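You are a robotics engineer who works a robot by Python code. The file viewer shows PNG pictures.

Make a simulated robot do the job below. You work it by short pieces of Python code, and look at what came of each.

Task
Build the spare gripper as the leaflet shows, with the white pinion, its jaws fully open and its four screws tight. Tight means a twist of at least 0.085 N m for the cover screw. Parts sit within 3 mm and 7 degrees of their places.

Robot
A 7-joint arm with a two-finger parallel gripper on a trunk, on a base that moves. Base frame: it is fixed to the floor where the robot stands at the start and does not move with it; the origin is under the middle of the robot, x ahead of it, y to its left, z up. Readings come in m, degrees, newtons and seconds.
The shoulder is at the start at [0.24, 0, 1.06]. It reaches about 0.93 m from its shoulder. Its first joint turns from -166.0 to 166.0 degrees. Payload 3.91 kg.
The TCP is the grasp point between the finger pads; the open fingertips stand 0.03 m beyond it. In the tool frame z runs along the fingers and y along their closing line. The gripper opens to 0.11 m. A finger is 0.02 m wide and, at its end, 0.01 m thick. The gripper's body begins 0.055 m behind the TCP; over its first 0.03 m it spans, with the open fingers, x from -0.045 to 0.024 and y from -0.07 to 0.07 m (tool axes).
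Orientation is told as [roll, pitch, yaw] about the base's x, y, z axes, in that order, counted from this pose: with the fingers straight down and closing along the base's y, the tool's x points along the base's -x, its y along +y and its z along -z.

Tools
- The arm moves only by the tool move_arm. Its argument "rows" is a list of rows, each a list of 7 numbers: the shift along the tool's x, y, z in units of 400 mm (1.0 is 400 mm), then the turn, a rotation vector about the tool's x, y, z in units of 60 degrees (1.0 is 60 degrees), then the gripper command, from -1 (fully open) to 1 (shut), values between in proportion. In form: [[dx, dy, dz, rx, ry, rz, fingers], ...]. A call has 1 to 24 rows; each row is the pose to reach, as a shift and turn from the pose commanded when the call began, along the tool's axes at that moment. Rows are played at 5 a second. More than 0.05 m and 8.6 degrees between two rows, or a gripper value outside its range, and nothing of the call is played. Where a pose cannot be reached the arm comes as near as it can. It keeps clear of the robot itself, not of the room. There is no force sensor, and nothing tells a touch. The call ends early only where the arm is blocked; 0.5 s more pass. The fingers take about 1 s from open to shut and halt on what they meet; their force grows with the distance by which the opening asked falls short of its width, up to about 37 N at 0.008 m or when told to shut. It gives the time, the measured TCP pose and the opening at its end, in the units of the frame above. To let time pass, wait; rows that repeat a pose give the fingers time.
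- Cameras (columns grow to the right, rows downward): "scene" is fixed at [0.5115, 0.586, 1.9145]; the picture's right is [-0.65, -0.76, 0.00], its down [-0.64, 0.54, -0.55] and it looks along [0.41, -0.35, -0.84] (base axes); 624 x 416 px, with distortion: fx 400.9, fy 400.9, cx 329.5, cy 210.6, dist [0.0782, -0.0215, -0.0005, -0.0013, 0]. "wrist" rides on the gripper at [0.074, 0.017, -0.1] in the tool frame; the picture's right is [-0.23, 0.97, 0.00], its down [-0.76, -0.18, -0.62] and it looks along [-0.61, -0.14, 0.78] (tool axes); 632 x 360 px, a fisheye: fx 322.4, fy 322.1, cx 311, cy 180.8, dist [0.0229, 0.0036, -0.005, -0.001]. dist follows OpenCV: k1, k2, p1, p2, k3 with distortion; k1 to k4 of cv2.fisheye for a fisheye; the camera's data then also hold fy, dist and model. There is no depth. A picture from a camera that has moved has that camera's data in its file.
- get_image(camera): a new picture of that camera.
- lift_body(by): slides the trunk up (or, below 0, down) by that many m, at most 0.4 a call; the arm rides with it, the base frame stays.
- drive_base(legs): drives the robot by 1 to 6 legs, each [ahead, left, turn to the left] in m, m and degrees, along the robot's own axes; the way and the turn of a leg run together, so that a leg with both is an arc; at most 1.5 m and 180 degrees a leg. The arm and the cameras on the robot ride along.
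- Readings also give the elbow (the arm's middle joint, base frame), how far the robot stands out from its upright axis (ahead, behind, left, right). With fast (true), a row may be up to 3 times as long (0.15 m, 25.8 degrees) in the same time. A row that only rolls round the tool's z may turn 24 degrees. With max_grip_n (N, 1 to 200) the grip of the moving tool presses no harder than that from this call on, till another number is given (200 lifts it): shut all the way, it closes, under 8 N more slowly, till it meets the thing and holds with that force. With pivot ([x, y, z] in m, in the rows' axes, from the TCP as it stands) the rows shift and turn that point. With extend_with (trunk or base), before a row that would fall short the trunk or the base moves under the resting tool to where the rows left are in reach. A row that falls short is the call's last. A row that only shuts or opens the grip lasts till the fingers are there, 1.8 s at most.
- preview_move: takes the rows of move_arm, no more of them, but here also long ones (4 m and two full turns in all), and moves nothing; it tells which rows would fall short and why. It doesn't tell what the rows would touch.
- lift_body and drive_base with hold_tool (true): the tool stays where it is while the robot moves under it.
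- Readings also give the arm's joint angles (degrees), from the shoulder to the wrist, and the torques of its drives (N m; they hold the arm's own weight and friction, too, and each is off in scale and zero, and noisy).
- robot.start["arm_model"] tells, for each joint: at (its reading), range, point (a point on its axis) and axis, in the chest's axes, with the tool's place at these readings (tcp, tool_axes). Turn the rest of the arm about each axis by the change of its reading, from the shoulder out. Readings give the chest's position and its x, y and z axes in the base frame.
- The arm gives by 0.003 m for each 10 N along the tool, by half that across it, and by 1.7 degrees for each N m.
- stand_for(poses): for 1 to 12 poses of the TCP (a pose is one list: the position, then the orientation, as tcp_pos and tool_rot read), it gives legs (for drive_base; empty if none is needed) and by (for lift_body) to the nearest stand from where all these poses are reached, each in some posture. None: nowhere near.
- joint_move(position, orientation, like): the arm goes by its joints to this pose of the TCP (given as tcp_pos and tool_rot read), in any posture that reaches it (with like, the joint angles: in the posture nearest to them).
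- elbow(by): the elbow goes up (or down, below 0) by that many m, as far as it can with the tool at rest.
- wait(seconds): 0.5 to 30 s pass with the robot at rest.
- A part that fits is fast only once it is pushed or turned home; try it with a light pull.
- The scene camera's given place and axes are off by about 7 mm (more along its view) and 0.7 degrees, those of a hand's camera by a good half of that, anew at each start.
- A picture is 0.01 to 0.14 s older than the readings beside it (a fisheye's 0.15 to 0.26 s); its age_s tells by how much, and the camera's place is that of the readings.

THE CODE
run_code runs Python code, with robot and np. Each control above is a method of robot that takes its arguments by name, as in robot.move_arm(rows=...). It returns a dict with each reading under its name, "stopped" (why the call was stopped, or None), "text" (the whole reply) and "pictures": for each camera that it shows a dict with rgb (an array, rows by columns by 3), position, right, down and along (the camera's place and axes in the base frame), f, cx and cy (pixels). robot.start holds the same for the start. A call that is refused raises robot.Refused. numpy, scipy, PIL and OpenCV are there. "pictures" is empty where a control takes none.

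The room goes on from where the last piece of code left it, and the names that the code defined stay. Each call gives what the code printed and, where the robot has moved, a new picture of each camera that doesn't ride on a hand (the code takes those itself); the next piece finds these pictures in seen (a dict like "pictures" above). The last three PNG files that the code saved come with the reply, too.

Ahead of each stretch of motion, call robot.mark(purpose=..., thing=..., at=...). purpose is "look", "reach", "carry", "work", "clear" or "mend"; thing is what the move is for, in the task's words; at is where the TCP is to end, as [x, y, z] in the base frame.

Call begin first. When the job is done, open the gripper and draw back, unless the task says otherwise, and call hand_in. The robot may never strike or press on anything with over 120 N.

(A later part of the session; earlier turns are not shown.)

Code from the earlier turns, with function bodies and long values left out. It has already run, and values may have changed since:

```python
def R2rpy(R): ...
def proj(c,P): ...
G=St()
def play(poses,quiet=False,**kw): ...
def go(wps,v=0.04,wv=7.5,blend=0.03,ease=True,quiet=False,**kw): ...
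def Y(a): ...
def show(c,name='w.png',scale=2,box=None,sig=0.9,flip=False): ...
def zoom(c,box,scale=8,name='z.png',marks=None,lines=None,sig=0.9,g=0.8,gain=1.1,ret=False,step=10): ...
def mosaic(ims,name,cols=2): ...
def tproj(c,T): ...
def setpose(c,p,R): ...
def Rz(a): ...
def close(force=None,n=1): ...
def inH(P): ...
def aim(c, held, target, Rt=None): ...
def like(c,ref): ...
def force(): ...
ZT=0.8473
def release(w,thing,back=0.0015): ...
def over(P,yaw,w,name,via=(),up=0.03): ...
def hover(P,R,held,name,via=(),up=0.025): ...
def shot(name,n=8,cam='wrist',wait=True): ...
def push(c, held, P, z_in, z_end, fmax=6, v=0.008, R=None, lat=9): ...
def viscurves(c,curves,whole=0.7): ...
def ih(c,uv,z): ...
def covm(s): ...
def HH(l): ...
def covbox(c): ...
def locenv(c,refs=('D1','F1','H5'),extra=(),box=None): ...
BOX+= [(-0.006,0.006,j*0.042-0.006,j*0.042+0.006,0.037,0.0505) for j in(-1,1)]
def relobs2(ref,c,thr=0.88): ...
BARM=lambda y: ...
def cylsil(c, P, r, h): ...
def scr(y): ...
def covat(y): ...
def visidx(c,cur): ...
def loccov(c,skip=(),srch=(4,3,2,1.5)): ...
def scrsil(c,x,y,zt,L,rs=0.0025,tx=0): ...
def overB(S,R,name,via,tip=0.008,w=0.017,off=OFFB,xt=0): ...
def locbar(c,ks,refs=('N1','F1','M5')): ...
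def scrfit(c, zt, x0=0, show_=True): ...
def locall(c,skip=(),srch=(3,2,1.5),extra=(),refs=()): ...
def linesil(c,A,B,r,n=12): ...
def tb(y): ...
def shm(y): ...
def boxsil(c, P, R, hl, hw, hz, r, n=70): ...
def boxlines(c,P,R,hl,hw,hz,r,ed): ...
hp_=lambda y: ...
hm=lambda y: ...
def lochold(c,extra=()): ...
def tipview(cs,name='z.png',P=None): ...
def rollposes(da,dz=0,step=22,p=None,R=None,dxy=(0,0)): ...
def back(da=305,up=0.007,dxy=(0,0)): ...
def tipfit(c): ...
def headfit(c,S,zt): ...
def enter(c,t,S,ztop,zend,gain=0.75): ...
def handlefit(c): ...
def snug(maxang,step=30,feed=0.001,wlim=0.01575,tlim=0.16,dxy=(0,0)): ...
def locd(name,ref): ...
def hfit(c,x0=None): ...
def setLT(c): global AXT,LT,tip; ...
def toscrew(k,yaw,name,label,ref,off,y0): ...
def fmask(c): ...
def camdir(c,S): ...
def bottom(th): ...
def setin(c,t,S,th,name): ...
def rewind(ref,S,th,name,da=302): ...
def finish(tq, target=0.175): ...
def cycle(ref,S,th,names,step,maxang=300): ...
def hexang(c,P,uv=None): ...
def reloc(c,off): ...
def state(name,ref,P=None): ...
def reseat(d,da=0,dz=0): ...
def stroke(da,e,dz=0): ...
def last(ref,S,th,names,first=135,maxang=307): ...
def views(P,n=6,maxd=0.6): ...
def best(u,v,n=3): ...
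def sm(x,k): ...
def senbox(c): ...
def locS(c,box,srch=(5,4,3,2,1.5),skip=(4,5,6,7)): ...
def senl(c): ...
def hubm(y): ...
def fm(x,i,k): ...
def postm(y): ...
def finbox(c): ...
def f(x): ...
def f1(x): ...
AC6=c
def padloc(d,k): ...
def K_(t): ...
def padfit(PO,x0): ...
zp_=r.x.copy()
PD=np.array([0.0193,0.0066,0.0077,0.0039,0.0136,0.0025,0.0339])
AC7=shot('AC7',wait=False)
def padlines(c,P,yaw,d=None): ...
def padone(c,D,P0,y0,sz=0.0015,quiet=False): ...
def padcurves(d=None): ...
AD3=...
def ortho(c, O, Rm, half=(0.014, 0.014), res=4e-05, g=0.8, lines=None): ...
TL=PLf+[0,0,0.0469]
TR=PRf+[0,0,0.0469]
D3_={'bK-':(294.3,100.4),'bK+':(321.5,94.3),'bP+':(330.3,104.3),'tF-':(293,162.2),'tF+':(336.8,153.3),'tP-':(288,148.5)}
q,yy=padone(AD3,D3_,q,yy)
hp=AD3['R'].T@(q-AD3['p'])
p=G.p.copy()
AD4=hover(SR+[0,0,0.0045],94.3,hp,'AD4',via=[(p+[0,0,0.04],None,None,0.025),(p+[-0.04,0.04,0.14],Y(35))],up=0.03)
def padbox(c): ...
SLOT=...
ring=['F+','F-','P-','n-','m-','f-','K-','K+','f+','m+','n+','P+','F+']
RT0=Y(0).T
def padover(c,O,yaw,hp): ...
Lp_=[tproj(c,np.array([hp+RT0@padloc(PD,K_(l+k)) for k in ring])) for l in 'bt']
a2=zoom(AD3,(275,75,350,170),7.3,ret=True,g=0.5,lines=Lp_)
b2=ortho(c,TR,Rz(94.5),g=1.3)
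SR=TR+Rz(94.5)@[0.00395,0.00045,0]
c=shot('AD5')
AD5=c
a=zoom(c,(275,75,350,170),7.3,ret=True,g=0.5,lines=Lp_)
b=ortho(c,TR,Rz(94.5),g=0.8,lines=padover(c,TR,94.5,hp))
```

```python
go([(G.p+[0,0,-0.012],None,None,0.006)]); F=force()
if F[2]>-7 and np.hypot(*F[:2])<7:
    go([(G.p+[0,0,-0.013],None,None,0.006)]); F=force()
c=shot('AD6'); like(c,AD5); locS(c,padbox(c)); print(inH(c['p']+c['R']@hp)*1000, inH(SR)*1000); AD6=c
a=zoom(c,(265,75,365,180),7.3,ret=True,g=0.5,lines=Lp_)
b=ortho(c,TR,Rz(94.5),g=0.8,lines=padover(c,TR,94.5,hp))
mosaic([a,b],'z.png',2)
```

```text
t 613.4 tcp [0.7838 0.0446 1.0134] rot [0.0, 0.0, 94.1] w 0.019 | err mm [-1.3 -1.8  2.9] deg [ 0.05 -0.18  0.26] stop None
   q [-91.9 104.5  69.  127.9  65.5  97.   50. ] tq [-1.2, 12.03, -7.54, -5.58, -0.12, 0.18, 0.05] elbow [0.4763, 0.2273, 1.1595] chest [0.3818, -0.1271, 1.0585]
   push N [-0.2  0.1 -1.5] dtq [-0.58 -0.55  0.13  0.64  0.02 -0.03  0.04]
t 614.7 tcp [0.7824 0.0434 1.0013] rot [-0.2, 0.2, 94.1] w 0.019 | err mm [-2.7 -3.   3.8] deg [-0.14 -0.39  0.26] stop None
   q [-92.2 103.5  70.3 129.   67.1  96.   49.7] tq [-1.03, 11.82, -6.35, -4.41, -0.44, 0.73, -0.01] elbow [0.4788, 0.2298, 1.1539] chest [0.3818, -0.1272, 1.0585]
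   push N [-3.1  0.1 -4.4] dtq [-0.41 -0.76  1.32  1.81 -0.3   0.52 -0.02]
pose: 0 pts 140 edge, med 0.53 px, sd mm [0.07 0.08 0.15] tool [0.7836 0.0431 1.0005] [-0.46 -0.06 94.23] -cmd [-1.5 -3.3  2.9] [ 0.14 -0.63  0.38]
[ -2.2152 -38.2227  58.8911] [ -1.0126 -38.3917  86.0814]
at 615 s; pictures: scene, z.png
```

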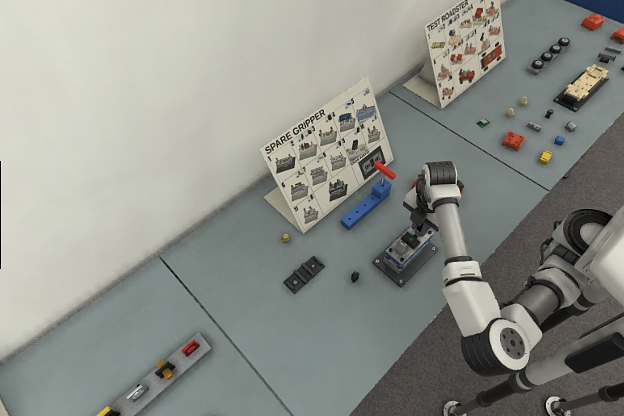

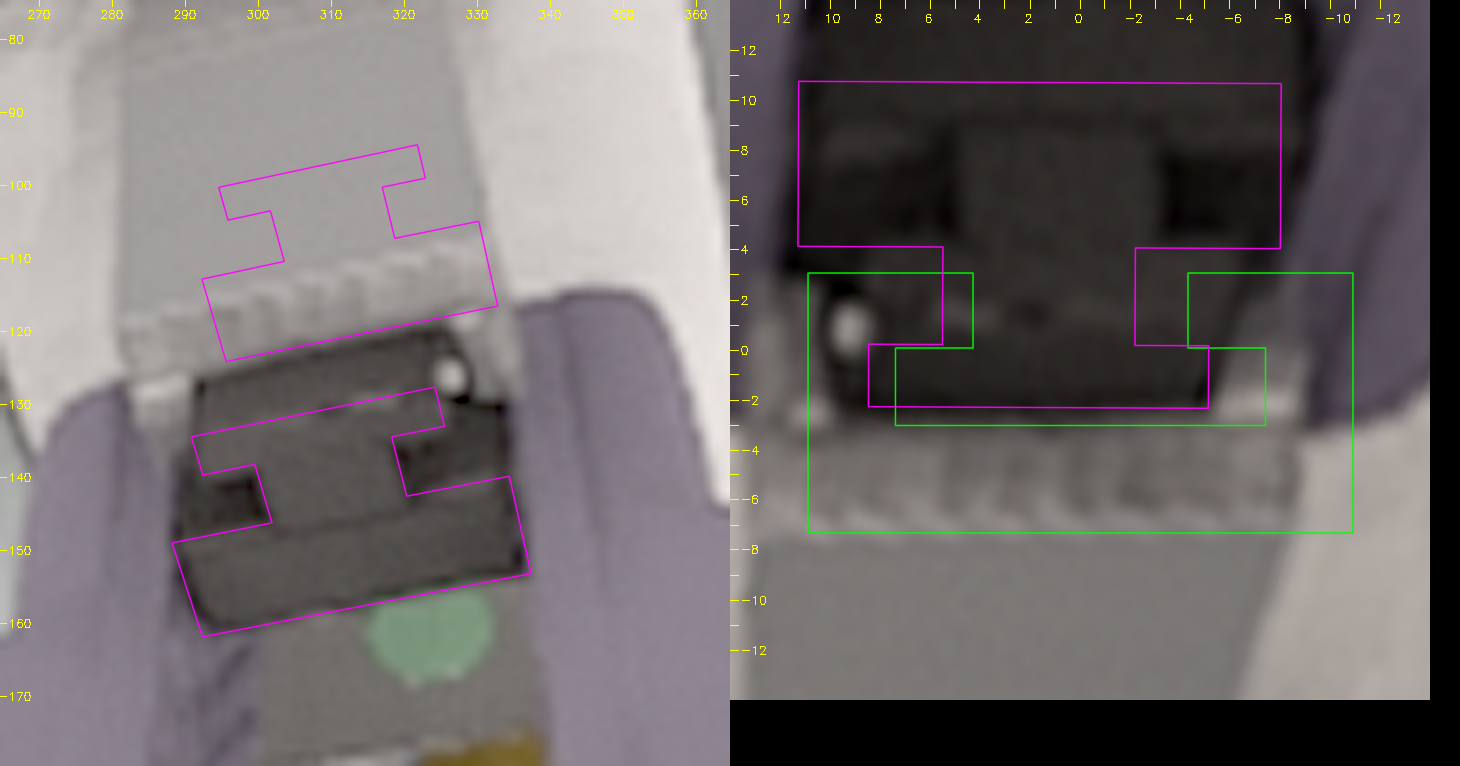

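```python
go([(G.p+[0.0014,0,-0.006],None,None,0.004)]); F=force()
c=shot('AD7'); like(c,AD6); setpose(c,c['tp']+AD6['p']-AD6['tp'],c['R']); locS(c,padbox(c)); print(inH(c['p']+c['R']@hp)*1000, inH(SR)*1000); AD7=c
a=zoom(c,(265,75,365,180),7.3,ret=True,g=0.5,lines=Lp_)
b=ortho(c,TR,Rz(94.5),g=0.8,lines=padover(c,TR,94.5,hp))
mosaic([a,b],'z.png',2)
```

```text
t 616.1 tcp [0.7843 0.0438 0.9996] rot [0.1, -0.1, 94.0] w 0.019 | err mm [-2.2 -2.6  8.1] deg [ 0.14 -0.07  0.16] stop None
   q [-91.8 103.5  70.8 128.9  67.4  95.9  49.6] tq [0.64, 10.44, -3.62, -3.82, -0.38, -0.23, 0.0] elbow [0.4783, 0.2294, 1.1531] chest [0.3805, -0.1273, 1.0591]
   push N [  0.9  -2.6 -14.3] dtq [ 1.26 -2.14  4.05  2.4  -0.24 -0.44 -0.01]
pose: 0 pts 140 edge, med 1.30 px, sd mm [0.07 0.08 0.15] tool [0.7845 0.0427 0.9988] [-0.48 -0.11 94.2 ] -cmd [-1.9 -3.7  7.3] [ 0.2  -0.65  0.36]
[ -1.3285 -38.6282  57.2608] [ -1.0126 -38.3917  86.0814]
at 617 s; pictures: scene, z.png
```

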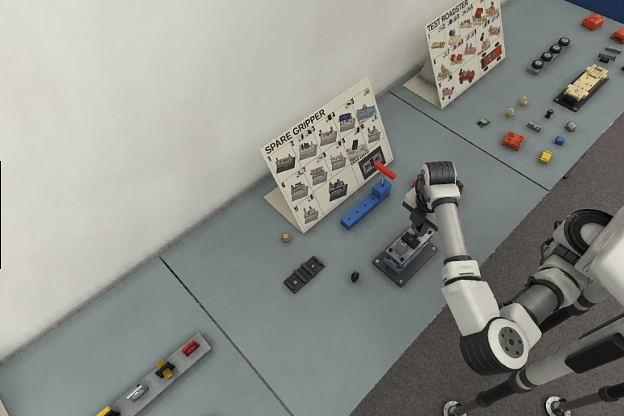

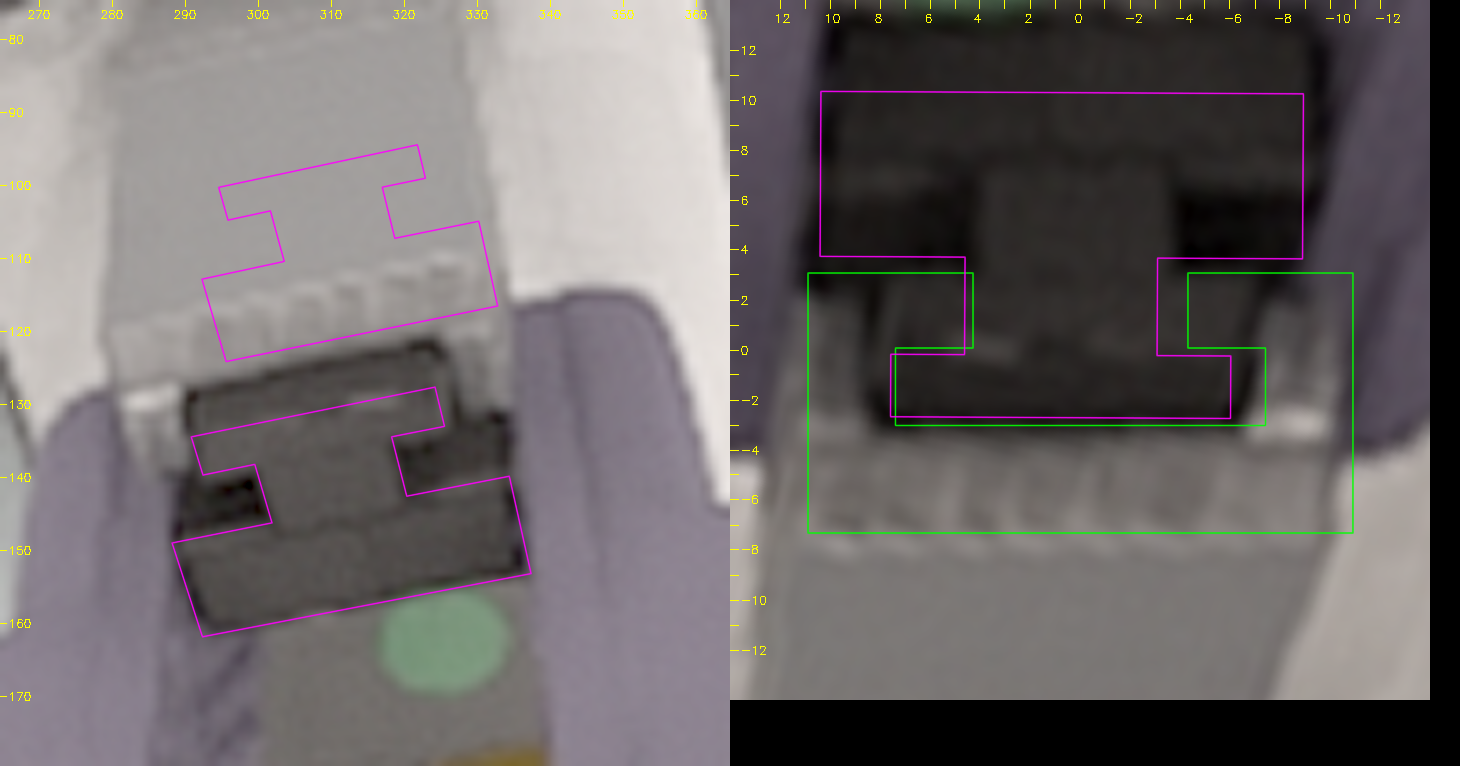

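```python
go([(G.p+[0,0,-0.0027],None,None,0.004)]); F=force()
c=shot('AD8'); setpose(c,AD7['p'].copy(),AD7['R'].copy()); locS(c,padbox(c)); print(inH(c['p']+c['R']@hp)*1000, inH(SR)*1000); AD8=c
a=zoom(AD7,(265,75,365,180),7.3,ret=True,g=0.5,lines=Lp_); b=zoom(c,(265,75,365,180),7.3,ret=True,g=0.5,lines=Lp_)
mosaic([a,b],'z.png',2)
```

```text
t 617.3 tcp [0.7842 0.0439 0.9994] rot [-0.2, 0.2, 94.2] w 0.019 | err mm [-2.3 -2.5 10.6] deg [-0.14 -0.39  0.36] stop None
   q [-91.9 103.3  70.8 128.9  67.4  95.8  49.7] tq [-0.58, 9.66, -1.51, -2.26, -0.16, 0.03, 0.03] elbow [0.4783, 0.2306, 1.1542] chest [0.3803, -0.1275, 1.0591]
   push N [  0.1  -1.1 -21.4] dtq [ 0.04 -2.92  6.16  3.96 -0.02 -0.18  0.02]
pose: 0 pts 142 edge, med 0.19 px, sd mm [0.07 0.08 0.15] tool [0.7844 0.0427 0.9988] [-0.61 -0.   94.21] -cmd [-2.1 -3.8 10. ] [ 0.09 -0.79  0.36]
[ -1.3417 -38.7481  57.2255] [ -1.0126 -38.3917  86.0814]
at 618 s; pictures: scene, z.png
```

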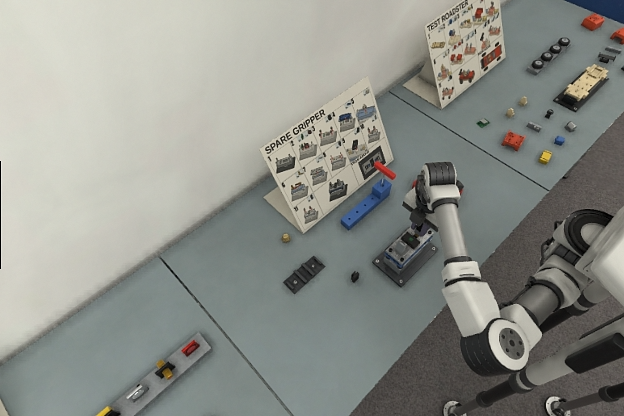

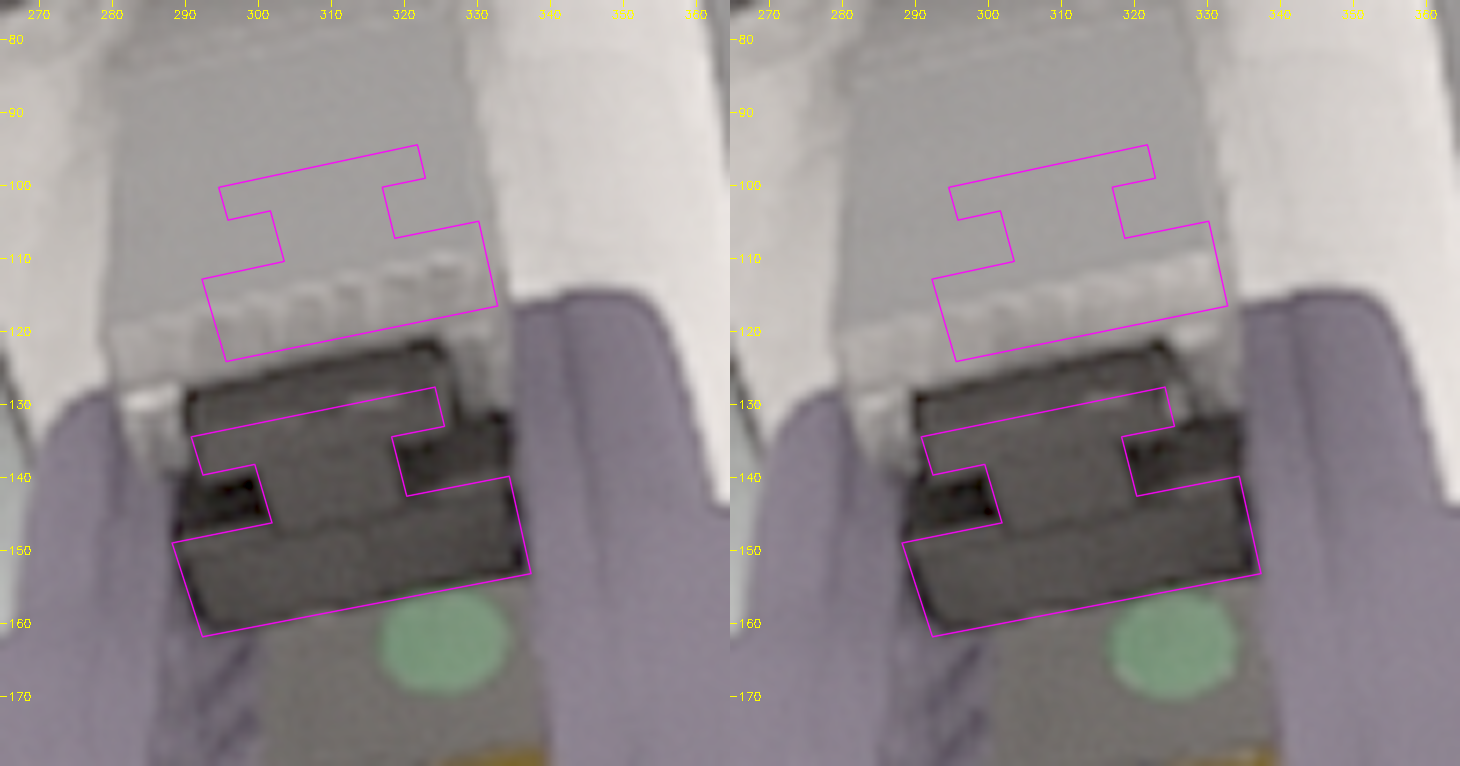

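```python
release(0.033,'pad',0.007)
AD9=shot('AD9',wait=False)
BOX.append((-0.0107,0.0087,-0.0455,-0.032,0.057,0.091))
Q1p=np.r_[zp_[0:2],ZT]; yq1=float(zp_[2]); hp0=np.array([0.0108,0,0.040])
T=Q1p-Y(yq1)@hp0
robot.mark(purpose='reach',thing='pad',at=list(T))
OFF=np.array([-0.001,-0.003,0.002]); p=G.p.copy()
AE1=over(T+[0,0,0.033],yq1,0.033,'AE1',via=[(p+[0,0,0.035],None,None,0.02),(p+[0.003,0.02,0.058],Y(100)),(np.array([0.81,0.21,1.035]),Y(175))],up=0.04)
a=zoom(AE1,(275,60,355,150),9,ret=True,g=0.5); b=zoom(AE1,(275,60,355,150),9,ret=True,g=0.5,lines=padlines(AE1,Q1p,yq1)); mosaic([a,b],'z.png'); show(AE1,'w.png')
```

```text
t 622.8 tcp [0.814  0.2341 0.9236] rot [0.0, 0.1, -173.0] w 0.0328 | err mm [-2.6 -1.8  5.3] deg [ 0.01 -0.1   0.25] stop None
   q [-96.1 104.8  91.1 105.7  76.1  85.  -11.5] tq [-0.77, 15.84, -9.35, -4.81, -0.12, 0.14, 0.04] elbow [0.4543, 0.2278, 1.1527] chest [0.3811, -0.1271, 1.0598]
at 623 s; pictures: scene, z.png, w.png
```

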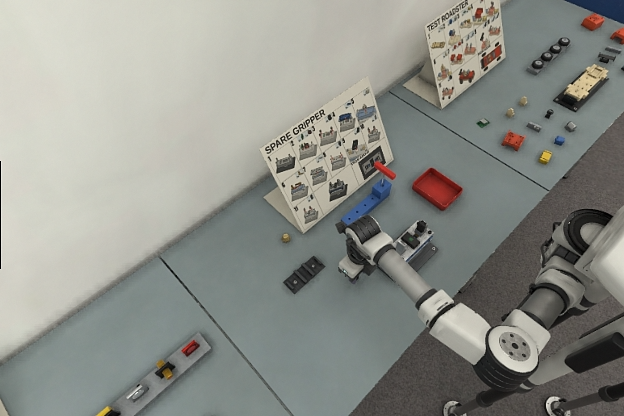

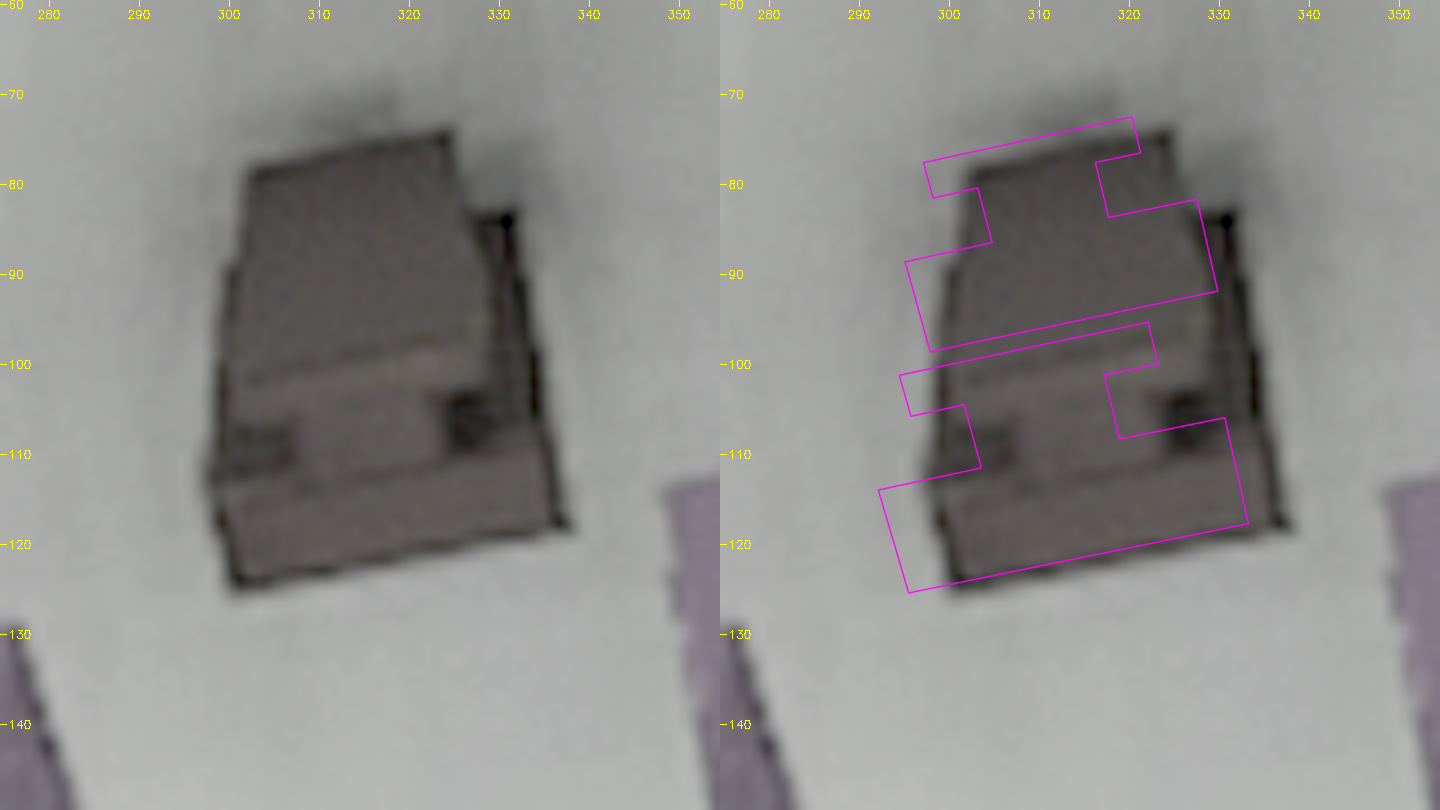

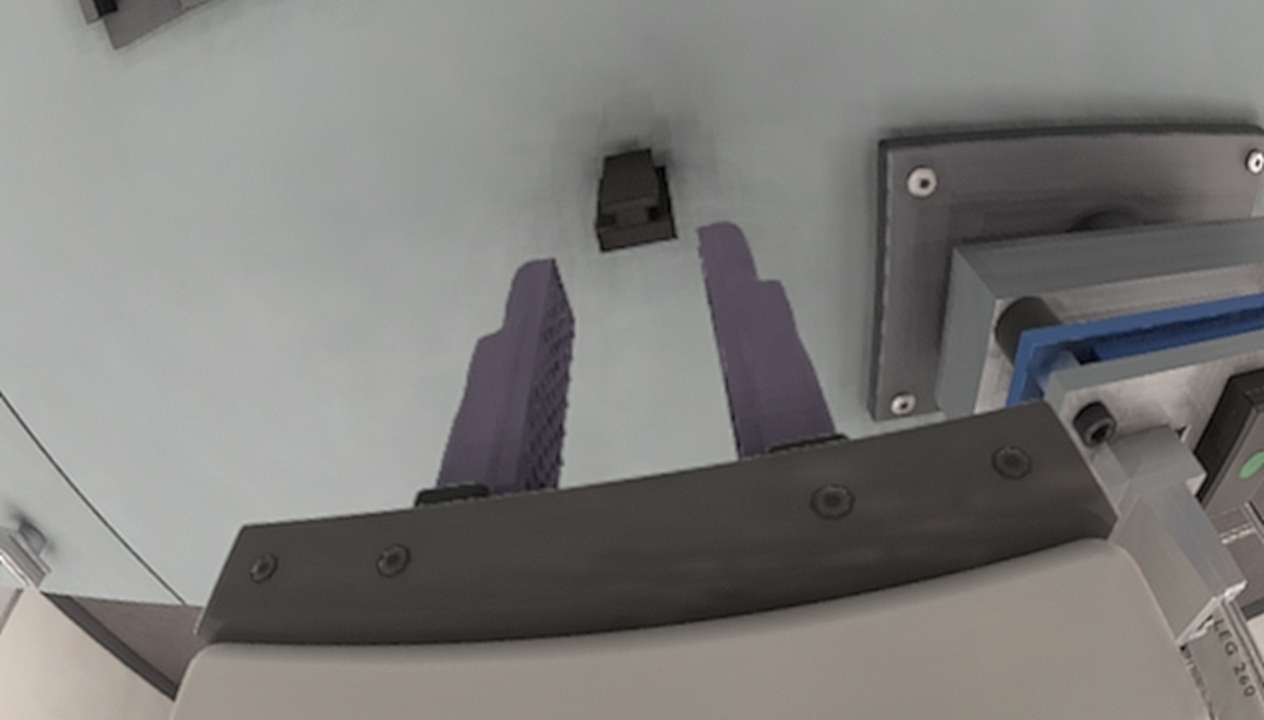

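```python
D_={'bK-':(302,78.2),'bK+':(325,73.6),'bP+':(332,82.7),'bP-':(299.8,88.5),'tF-':(300,125.8),'tF+':(338.2,118.8),'tP-':(297,113)}
Q1p,yq1=padone(AE1,D_,Q1p,yq1)
p1,R1=aim(AE1,np.array([0.0109,0,0.041]),Q1p,Y(yq1))
go([(p1+[0,0,0.025],R1,None),(p1,None,None,0.015)])
AE2=shot('AE2'); like(AE2,AE1)
a=zoom(AE2,(270,80,360,190),8,ret=True,g=0.5); b=zoom(AE2,(270,80,360,190),8,ret=True,g=0.5,lines=padlines(AE2,Q1p,yq1)); mosaic([a,b],'z.png'); show(AE2,'w.png')
```

```text
pad [  0.8254   0.2316   0.8466 184.8551] [-0.1 -0.5  0.2 -0.2 -0.   0.1 -0.4  0.1  0.1 -0.5 -0.2  0.   0.3  0.9 -0.2] in tool mm [ 9.6287  2.3864 73.6611]
t 624.4 tcp [0.8138 0.23   0.8881] rot [-0.1, 0.0, -174.9] w 0.0328 | err mm [-1.7 -3.7  2.5] deg [0.1  0.01 0.24] stop None
   q [-95.9 102.4  94.2 107.3  79.4  82.4 -11. ] tq [-1.13, 15.74, -9.32, -4.17, -0.08, 0.14, 0.01] elbow [0.4541, 0.2326, 1.1343] chest [0.381, -0.1271, 1.0598]
at 625 s; pictures: scene, z.png, w.png
```

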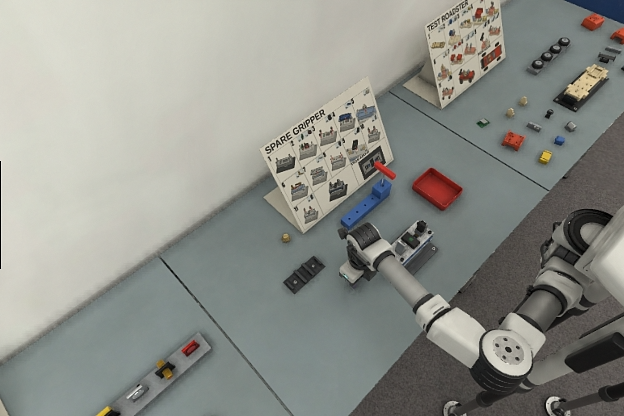

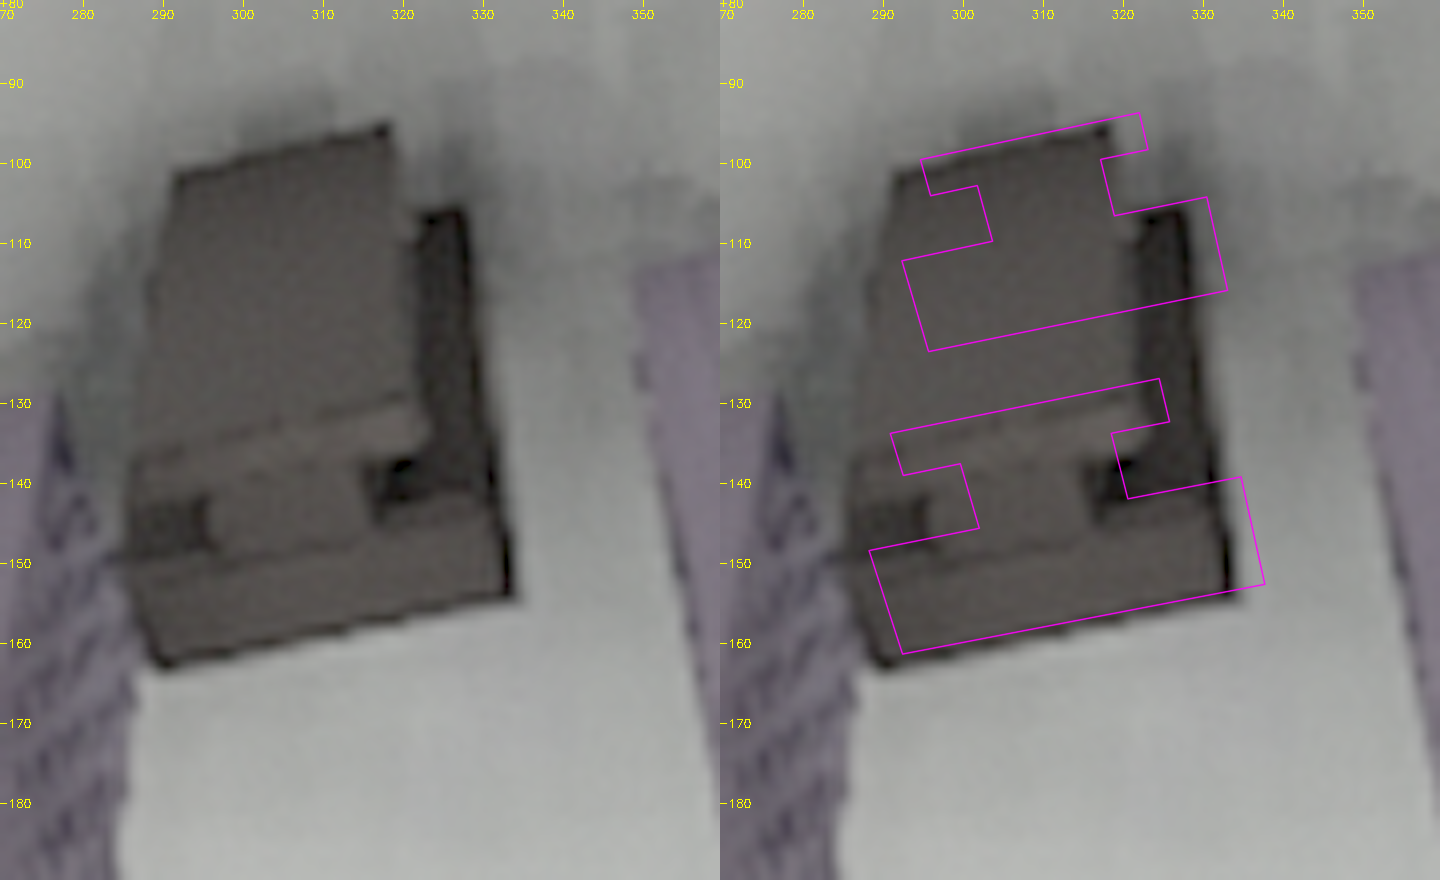

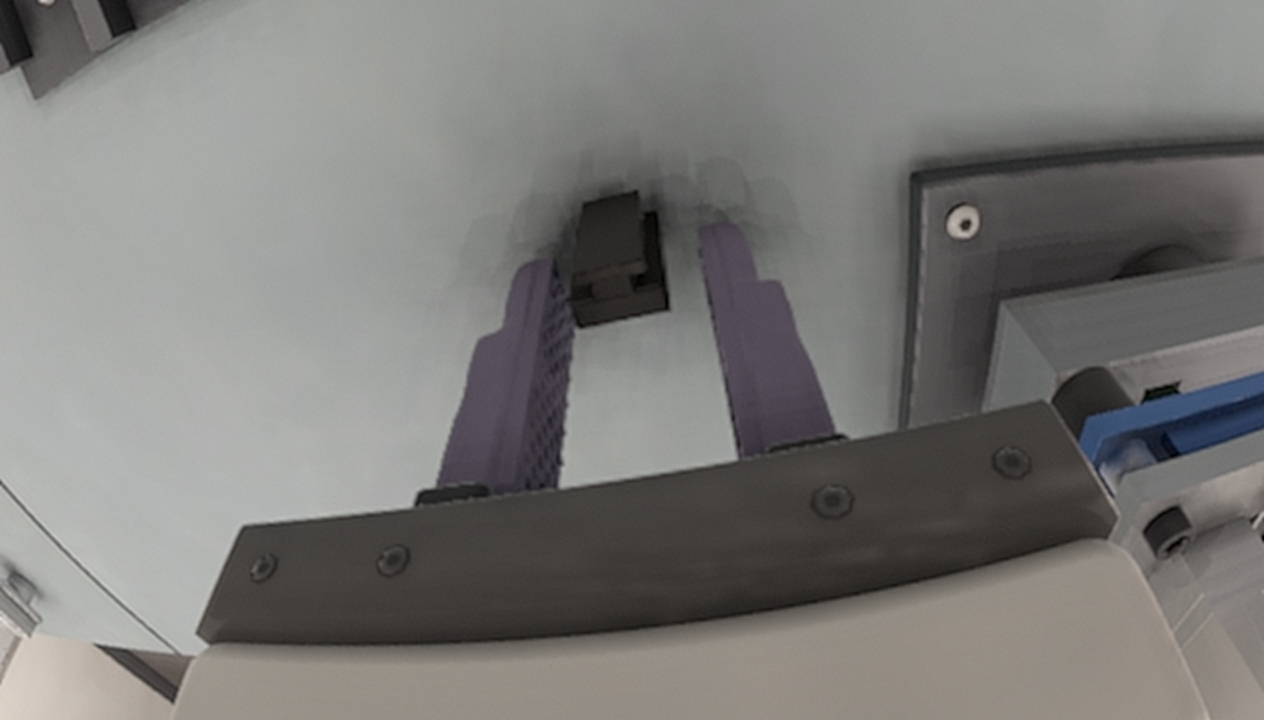

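```python
D_={'bK-':(291.2,101),'bK+':(318.4,94.7),'bP+':(327.6,105),'tF-':(289,164),'tF+':(334.3,154.5),'tP-':(284.5,150)}
q,yy=padone(AE2,D_,Q1p,yq1); h=AE2['R'].T@(q-AE2['p'])
dx=np.clip(h[0]-0.0106,-0.001,0.001)
play([(G.p+G.R@np.array([dx,h[1]+0.0002,0]),G.R,G.g)],quiet=True); close(30)
AE3=shot('AE3'); like(AE3,AE2)
a=zoom(AD3,(275,75,350,170),9,ret=True,g=0.5,lines=Lp_); b=zoom(AE3,(275,75,350,170),9,ret=True,g=0.5,lines=Lp_); mosaic([a,b],'z.png')
```

```text
pad [  0.8255   0.2331   0.848  185.6178] [ 0.1 -0.   0.3  0.  -0.2  0.2 -0.1 -0.5  0.1 -0.3 -0.1  0.6  0.4] in tool mm [11.1369 -1.4641 39.6553]
t 626.2 tcp [0.8144 0.2313 0.8887] rot [-0.1, 0.0, -174.9] w 0.0192 | err mm [-1.6 -3.7  3.1] deg [0.1  0.01 0.24] stop None
   q [-95.8 102.4  94.2 107.1  79.3  82.4 -10.9] tq [-0.73, 16.0, -9.12, -4.46, -0.12, 0.18, 0.01] elbow [0.4562, 0.233, 1.1368] chest [0.381, -0.1271, 1.0598]
at 627 s; pictures: scene, z.png
```

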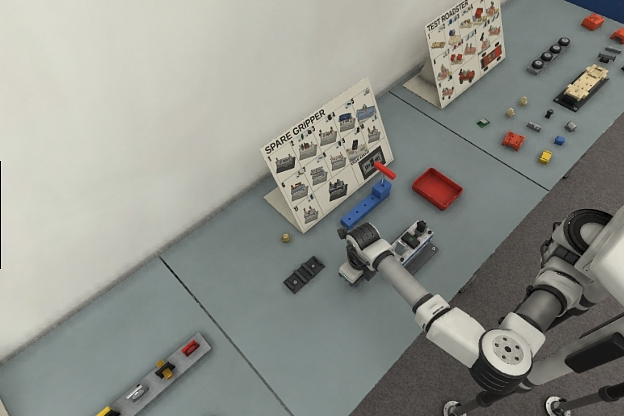

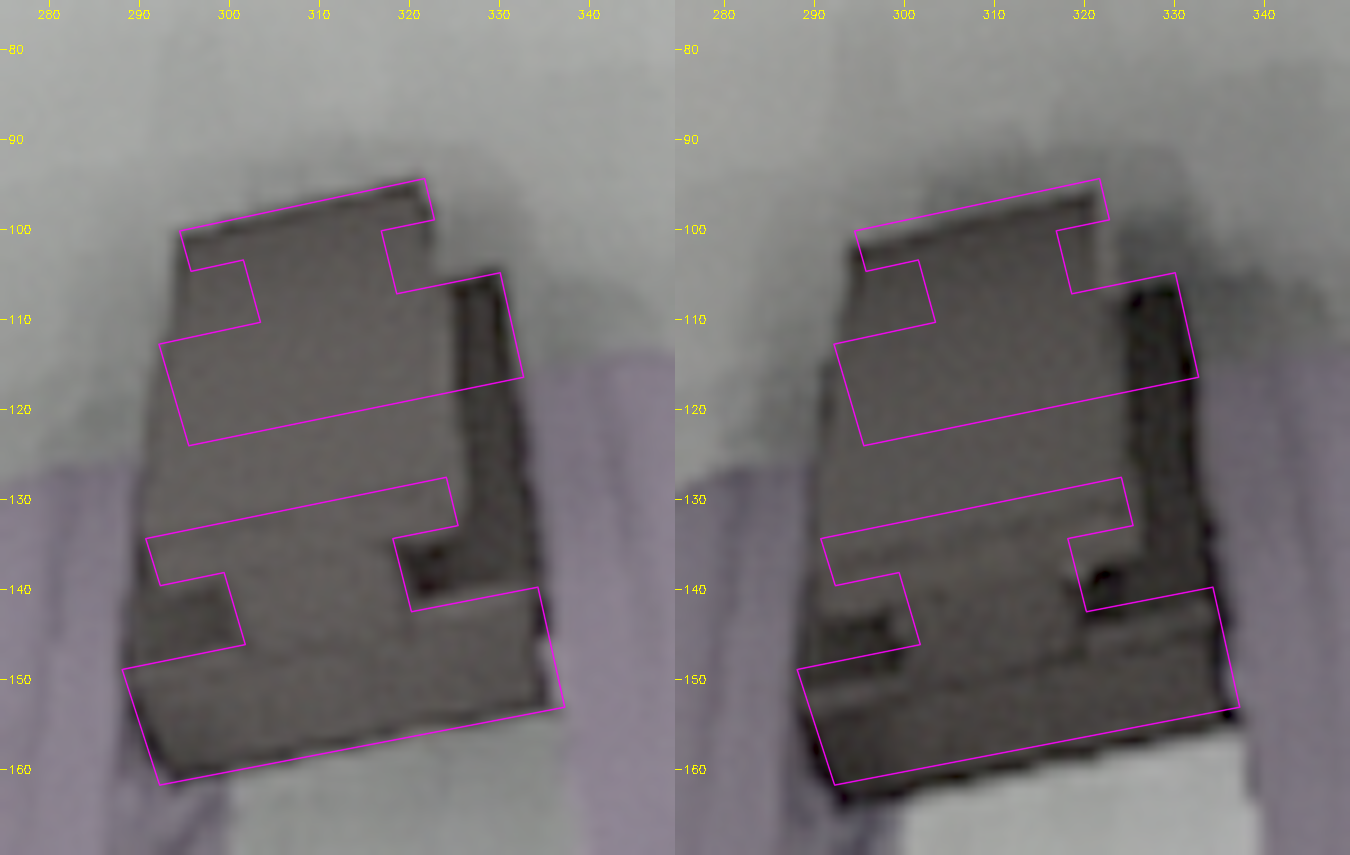

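```python
D_={'bK-':(293.8,101.5),'bK+':(321.3,95.5),'bP+':(330.5,106),'tF-':(292.3,165),'tF+':(337.3,155.5),'tP-':(287.8,151.8)}
q,yy=padone(AE3,D_,q,yy); hp1=hp.copy(); hp=AE3['R'].T@(q-AE3['p']); print(hp, yy-R2rpy(AE3['R'])[2]-360)
Lp_=[tproj(c,np.array([hp+RT0@padloc(PD,K_(l+k)) for k in ring])) for l in 'bt']
SL=TL+Rz(274.5)@[0.0037,0,0]; print(inH(SL)*1000)
robot.mark(purpose='carry',thing='pad',at=list(SL-Y(274.5)@hp+[0,0,-0.029]))
OFF=np.array([-0.001,-0.003,0.002]); p=G.p.copy()
AE4=hover(SL+[0,0,0.005],274.2,hp,'AE4',via=[(p+[0,0,0.05],None,None,0.025),(p+[-0.005,-0.015,0.155],Y(225))],up=0.028)
c=AE4; locS(c,padbox(c)); print(inH(c['p']+c['R']@hp)*1000)
a=zoom(c,(275,75,350,170),7.3,ret=True,g=0.5,lines=Lp_); a2=zoom(c,(200,0,430,200),3,ret=True,lines=[proj(c,l) for l in c['cv']])
b=ortho(c,TL,Rz(274.5),g=0.8,lines=padover(c,TL,274.5,hp)); b2=ortho(c,TL,Rz(274.5),g=1.3)
mosaic([a2,a,b2,b],'z.png',2); show(c,'w.png')
```

```text
pad [  0.8256   0.2331   0.8487 185.757 ] [ 0.1  0.3  0.2  0.  -0.3  0.  -0.2 -0.2  0.4 -0.1 -0.2  0.   0.2] in tool mm [10.6925 -0.2018 38.9796]
[ 0.0107 -0.0002  0.039 ] 0.901909018463698
[ 0.0829 37.3298 86.4732]
t 630.8 tcp [0.7835 0.0983 1.0308] rot [-0.2, 0.0, -85.9] w 0.0192 | err mm [ 0.2 -2.5  2.3] deg [-0.01  0.2  -0.1 ] stop None
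   q [ -98.   110.5   71.8  121.7   63.1   93.9 -117.8] tq [-1.24, 12.38, -7.85, -6.05, 0.0, 0.11, 0.0] elbow [0.4409, 0.2123, 1.1984] chest [0.381, -0.1271, 1.06]
pose: 0 pts 145 edge, med 2.57 px, sd mm [0.1  0.12 0.2 ] tool [0.7839 0.0986 1.0294] [  0.17   0.31 -85.88] -cmd [ 0.6 -2.2  0.9] [ 0.32 -0.15 -0.08]
[ 1.8841 38.2591 90.4077]
at 631 s; pictures: scene, z.png, w.png
```

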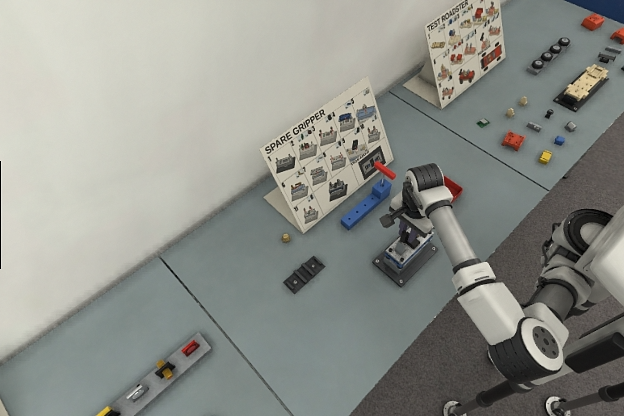

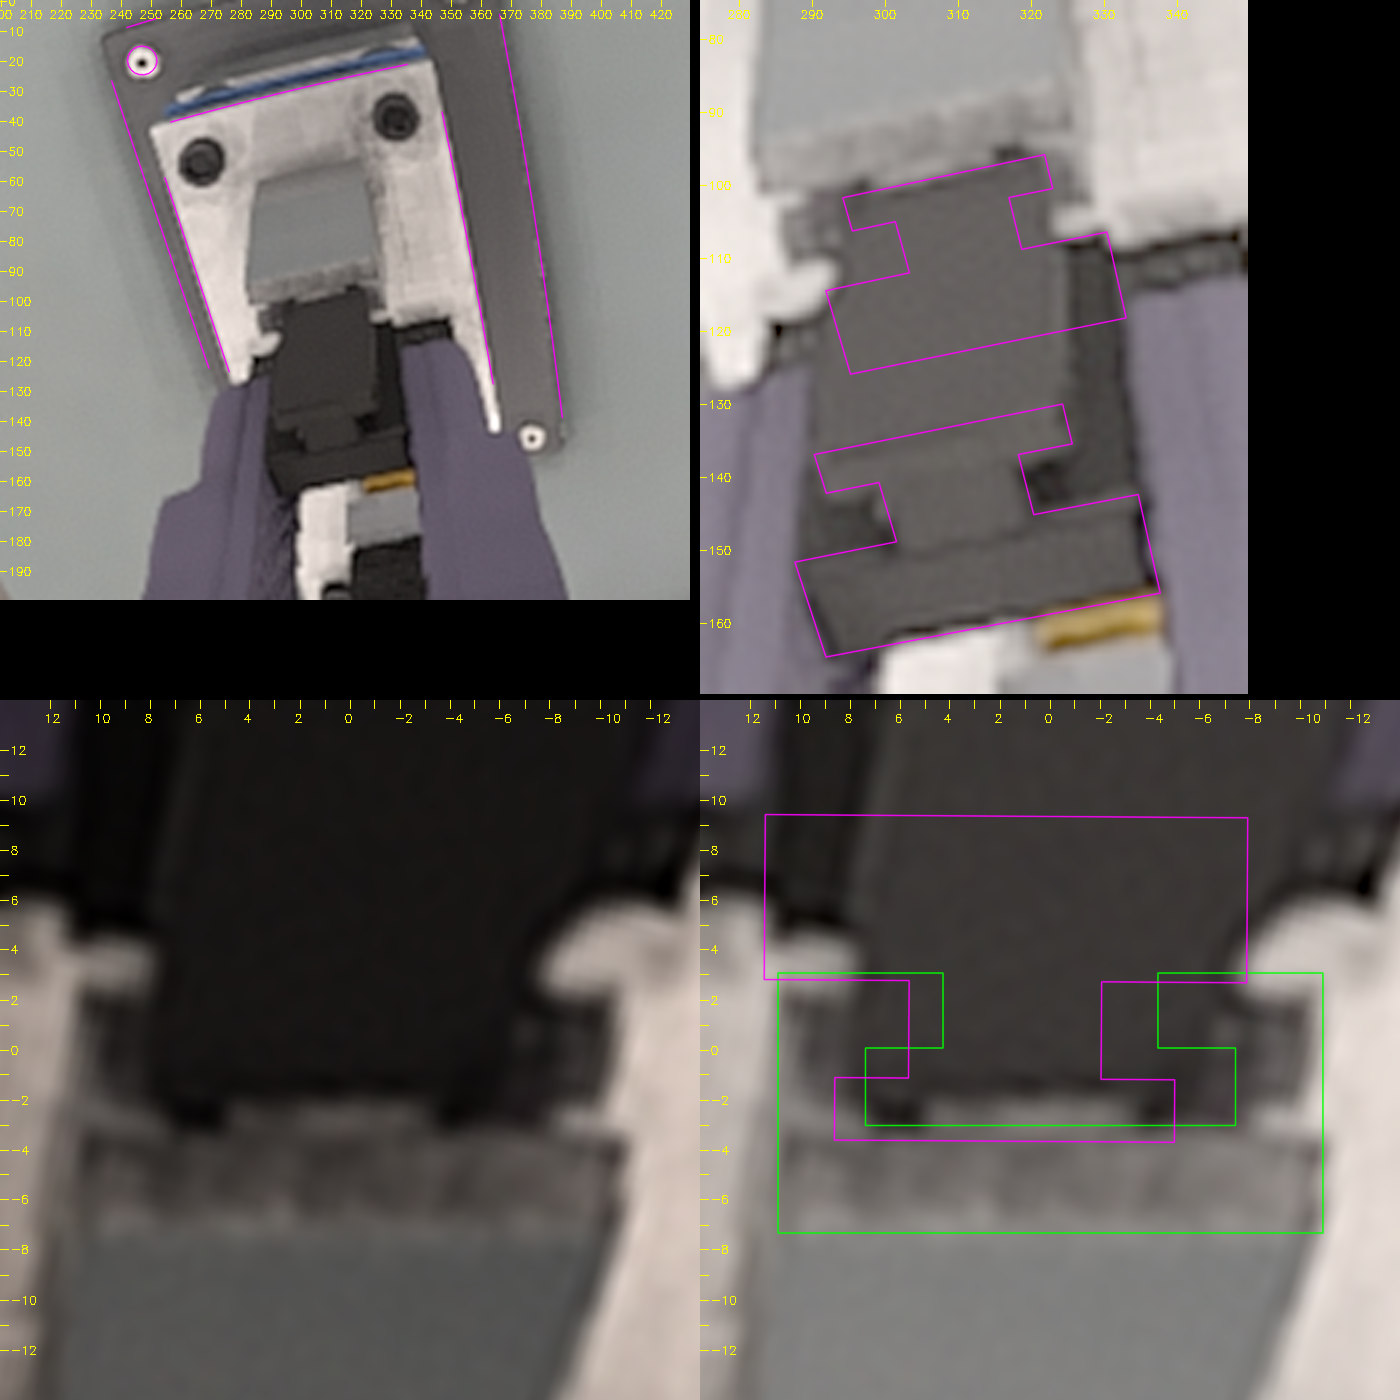

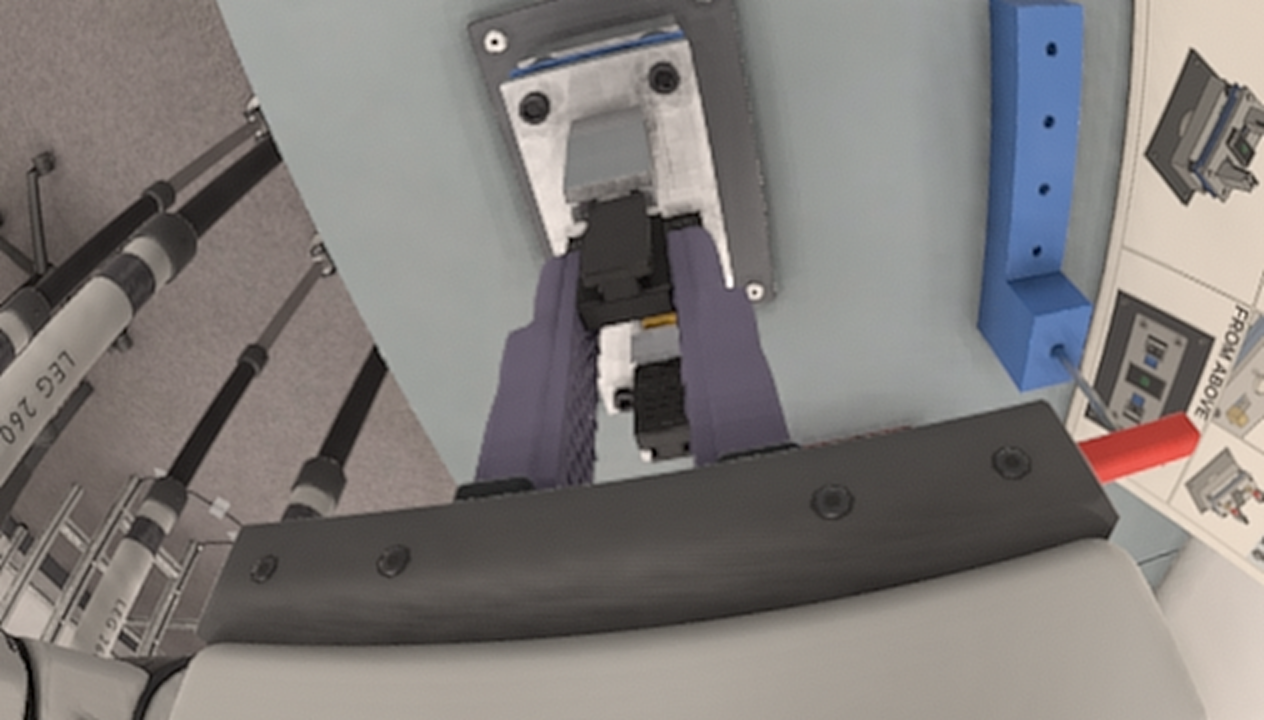

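```python
SL=TL+Rz(274.5)@[0.0035,0.0,0]
robot.mark(purpose='work',thing='pad',at=list(SL-Y(274.5)@hp+[0,0,-0.029]))
ok=push(AE4,hp,SL,SL[2]-0.003,None,fmax=6,R=Y(273.9))
c=shot('AE5'); like(c,AE4); locS(c,padbox(c)); print(inH(c['p']+c['R']@hp)*1000, inH(SL)*1000); AE5=c
a=zoom(c,(275,75,350,170),7.3,ret=True,g=0.5,lines=Lp_)
b=ortho(c,TL,Rz(274.5),g=0.8,lines=padover(c,TL,274.5,hp))
mosaic([a,b],'z.png',2)
```

```text
push N [ 0.  -0.3 -0.9] dtq [ 0.2  -0.47  0.09  0.2  -0.03  0.    0.  ]
pose: 0 pts 136 edge, med 0.56 px, sd mm [0.1  0.11 0.2 ] tool [0.7821 0.0984 1.0231] [ -0.06   0.18 -86.02] -cmd [ 0.4 -1.7  1.5] [ 0.49 -0.08  0.  ]
[-0.1092 38.1598 84.1065] [ 0.0829 37.5298 86.4732]
at 633 s; pictures: scene, z.png
```

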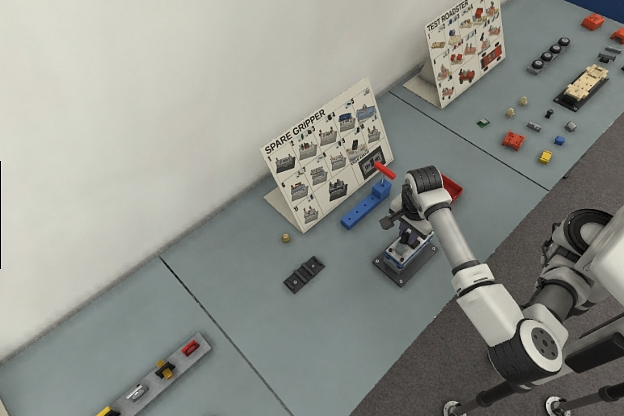

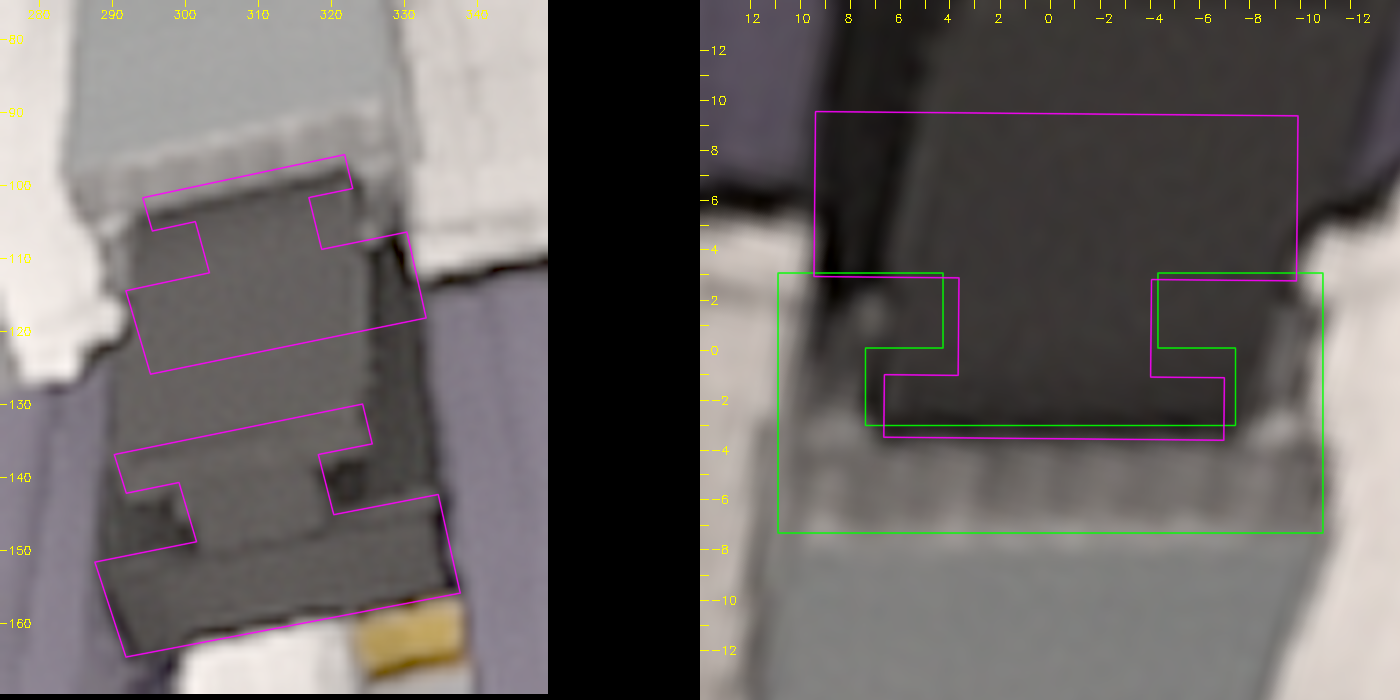

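```python
go([(G.p+[0.0004,0,-0.0125],None,None,0.006)]); F=force()
if F[2]>-7 and np.hypot(*F[:2])<7:
    go([(G.p+[0.0003,0,-0.0135],None,None,0.006)]); F=force()
    if F[2]>-9 and np.hypot(*F[:2])<7:
        go([(G.p+[0,0,-0.005],None,None,0.004)]); F=force()
c=shot('AE6'); like(c,AE5); setpose(c,c['tp']+AE5['p']-AE5['tp'],c['R']); locS(c,padbox(c)); print(inH(c['p']+c['R']@hp)*1000, inH(SL)*1000); AE6=c
a=zoom(c,(265,75,365,180),7.3,ret=True,g=0.5,lines=Lp_)
b=ortho(c,TL,Rz(274.5),g=0.8,lines=padover(c,TL,274.5,hp))
mosaic([a,b],'z.png',2)
```

```text
t 634.1 tcp [0.7816 0.0971 1.0128] rot [-0.5, -0.3, -85.9] w 0.0192 | err mm [-0.4 -3.   3.7] deg [-0.02  0.33  0.11] stop None
   q [ -98.1  108.9   73.4  123.1   64.7   93.2 -118.4] tq [-0.89, 12.31, -7.96, -5.75, -0.04, 0.11, -0.05] elbow [0.4439, 0.2152, 1.1848] chest [0.3819, -0.1272, 1.0584]
   push N [ 0.3 -0.2 -1. ] dtq [-0.14 -0.33 -0.01  0.58  0.05 -0.11 -0.06]
t 635.4 tcp [0.7808 0.0973 0.999 ] rot [-0.5, -0.3, -85.9] w 0.0192 | err mm [-1.5 -2.8  3.4] deg [-0.02  0.33  0.11] stop None
   q [ -98.1  108.1   75.   124.1   66.2   92.  -118.7] tq [-0.82, 12.26, -8.02, -5.65, -0.03, 0.13, -0.01] elbow [0.4441, 0.2171, 1.1791] chest [0.3819, -0.1272, 1.0584]
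   push N [ 0.3 -0.3 -1. ] dtq [-0.07 -0.38 -0.07  0.68  0.06 -0.09 -0.02]
t 636.1 tcp [0.7818 0.0956 0.9977] rot [-0.2, -0.2, -85.9] w 0.0192 | err mm [-0.5 -4.5  7.1] deg [0.1  0.03 0.12] stop None
   q [ -98.1  108.    75.2  124.3   66.5   91.6 -118.8] tq [-1.4, 11.42, -5.37, -4.75, 0.04, 0.4, -0.03] elbow [0.4396, 0.2205, 1.1814] chest [0.3816, -0.1275, 1.0587]
   push N [-0.8  0.8 -8.2] dtq [-0.65 -1.22  2.58  1.58  0.13  0.18 -0.04]
pose: 0 pts 123 edge, med 1.41 px, sd mm [0.07 0.08 0.17] tool [0.7822 0.0975 0.9966] [  0.05   0.3  -86.05] -cmd [-0.1 -2.6  6. ] [ 0.62 -0.18 -0.03]
[ 0.0771 37.3059 57.6197] [ 0.0829 37.5298 86.4732]
at 637 s; pictures: scene, z.png
```

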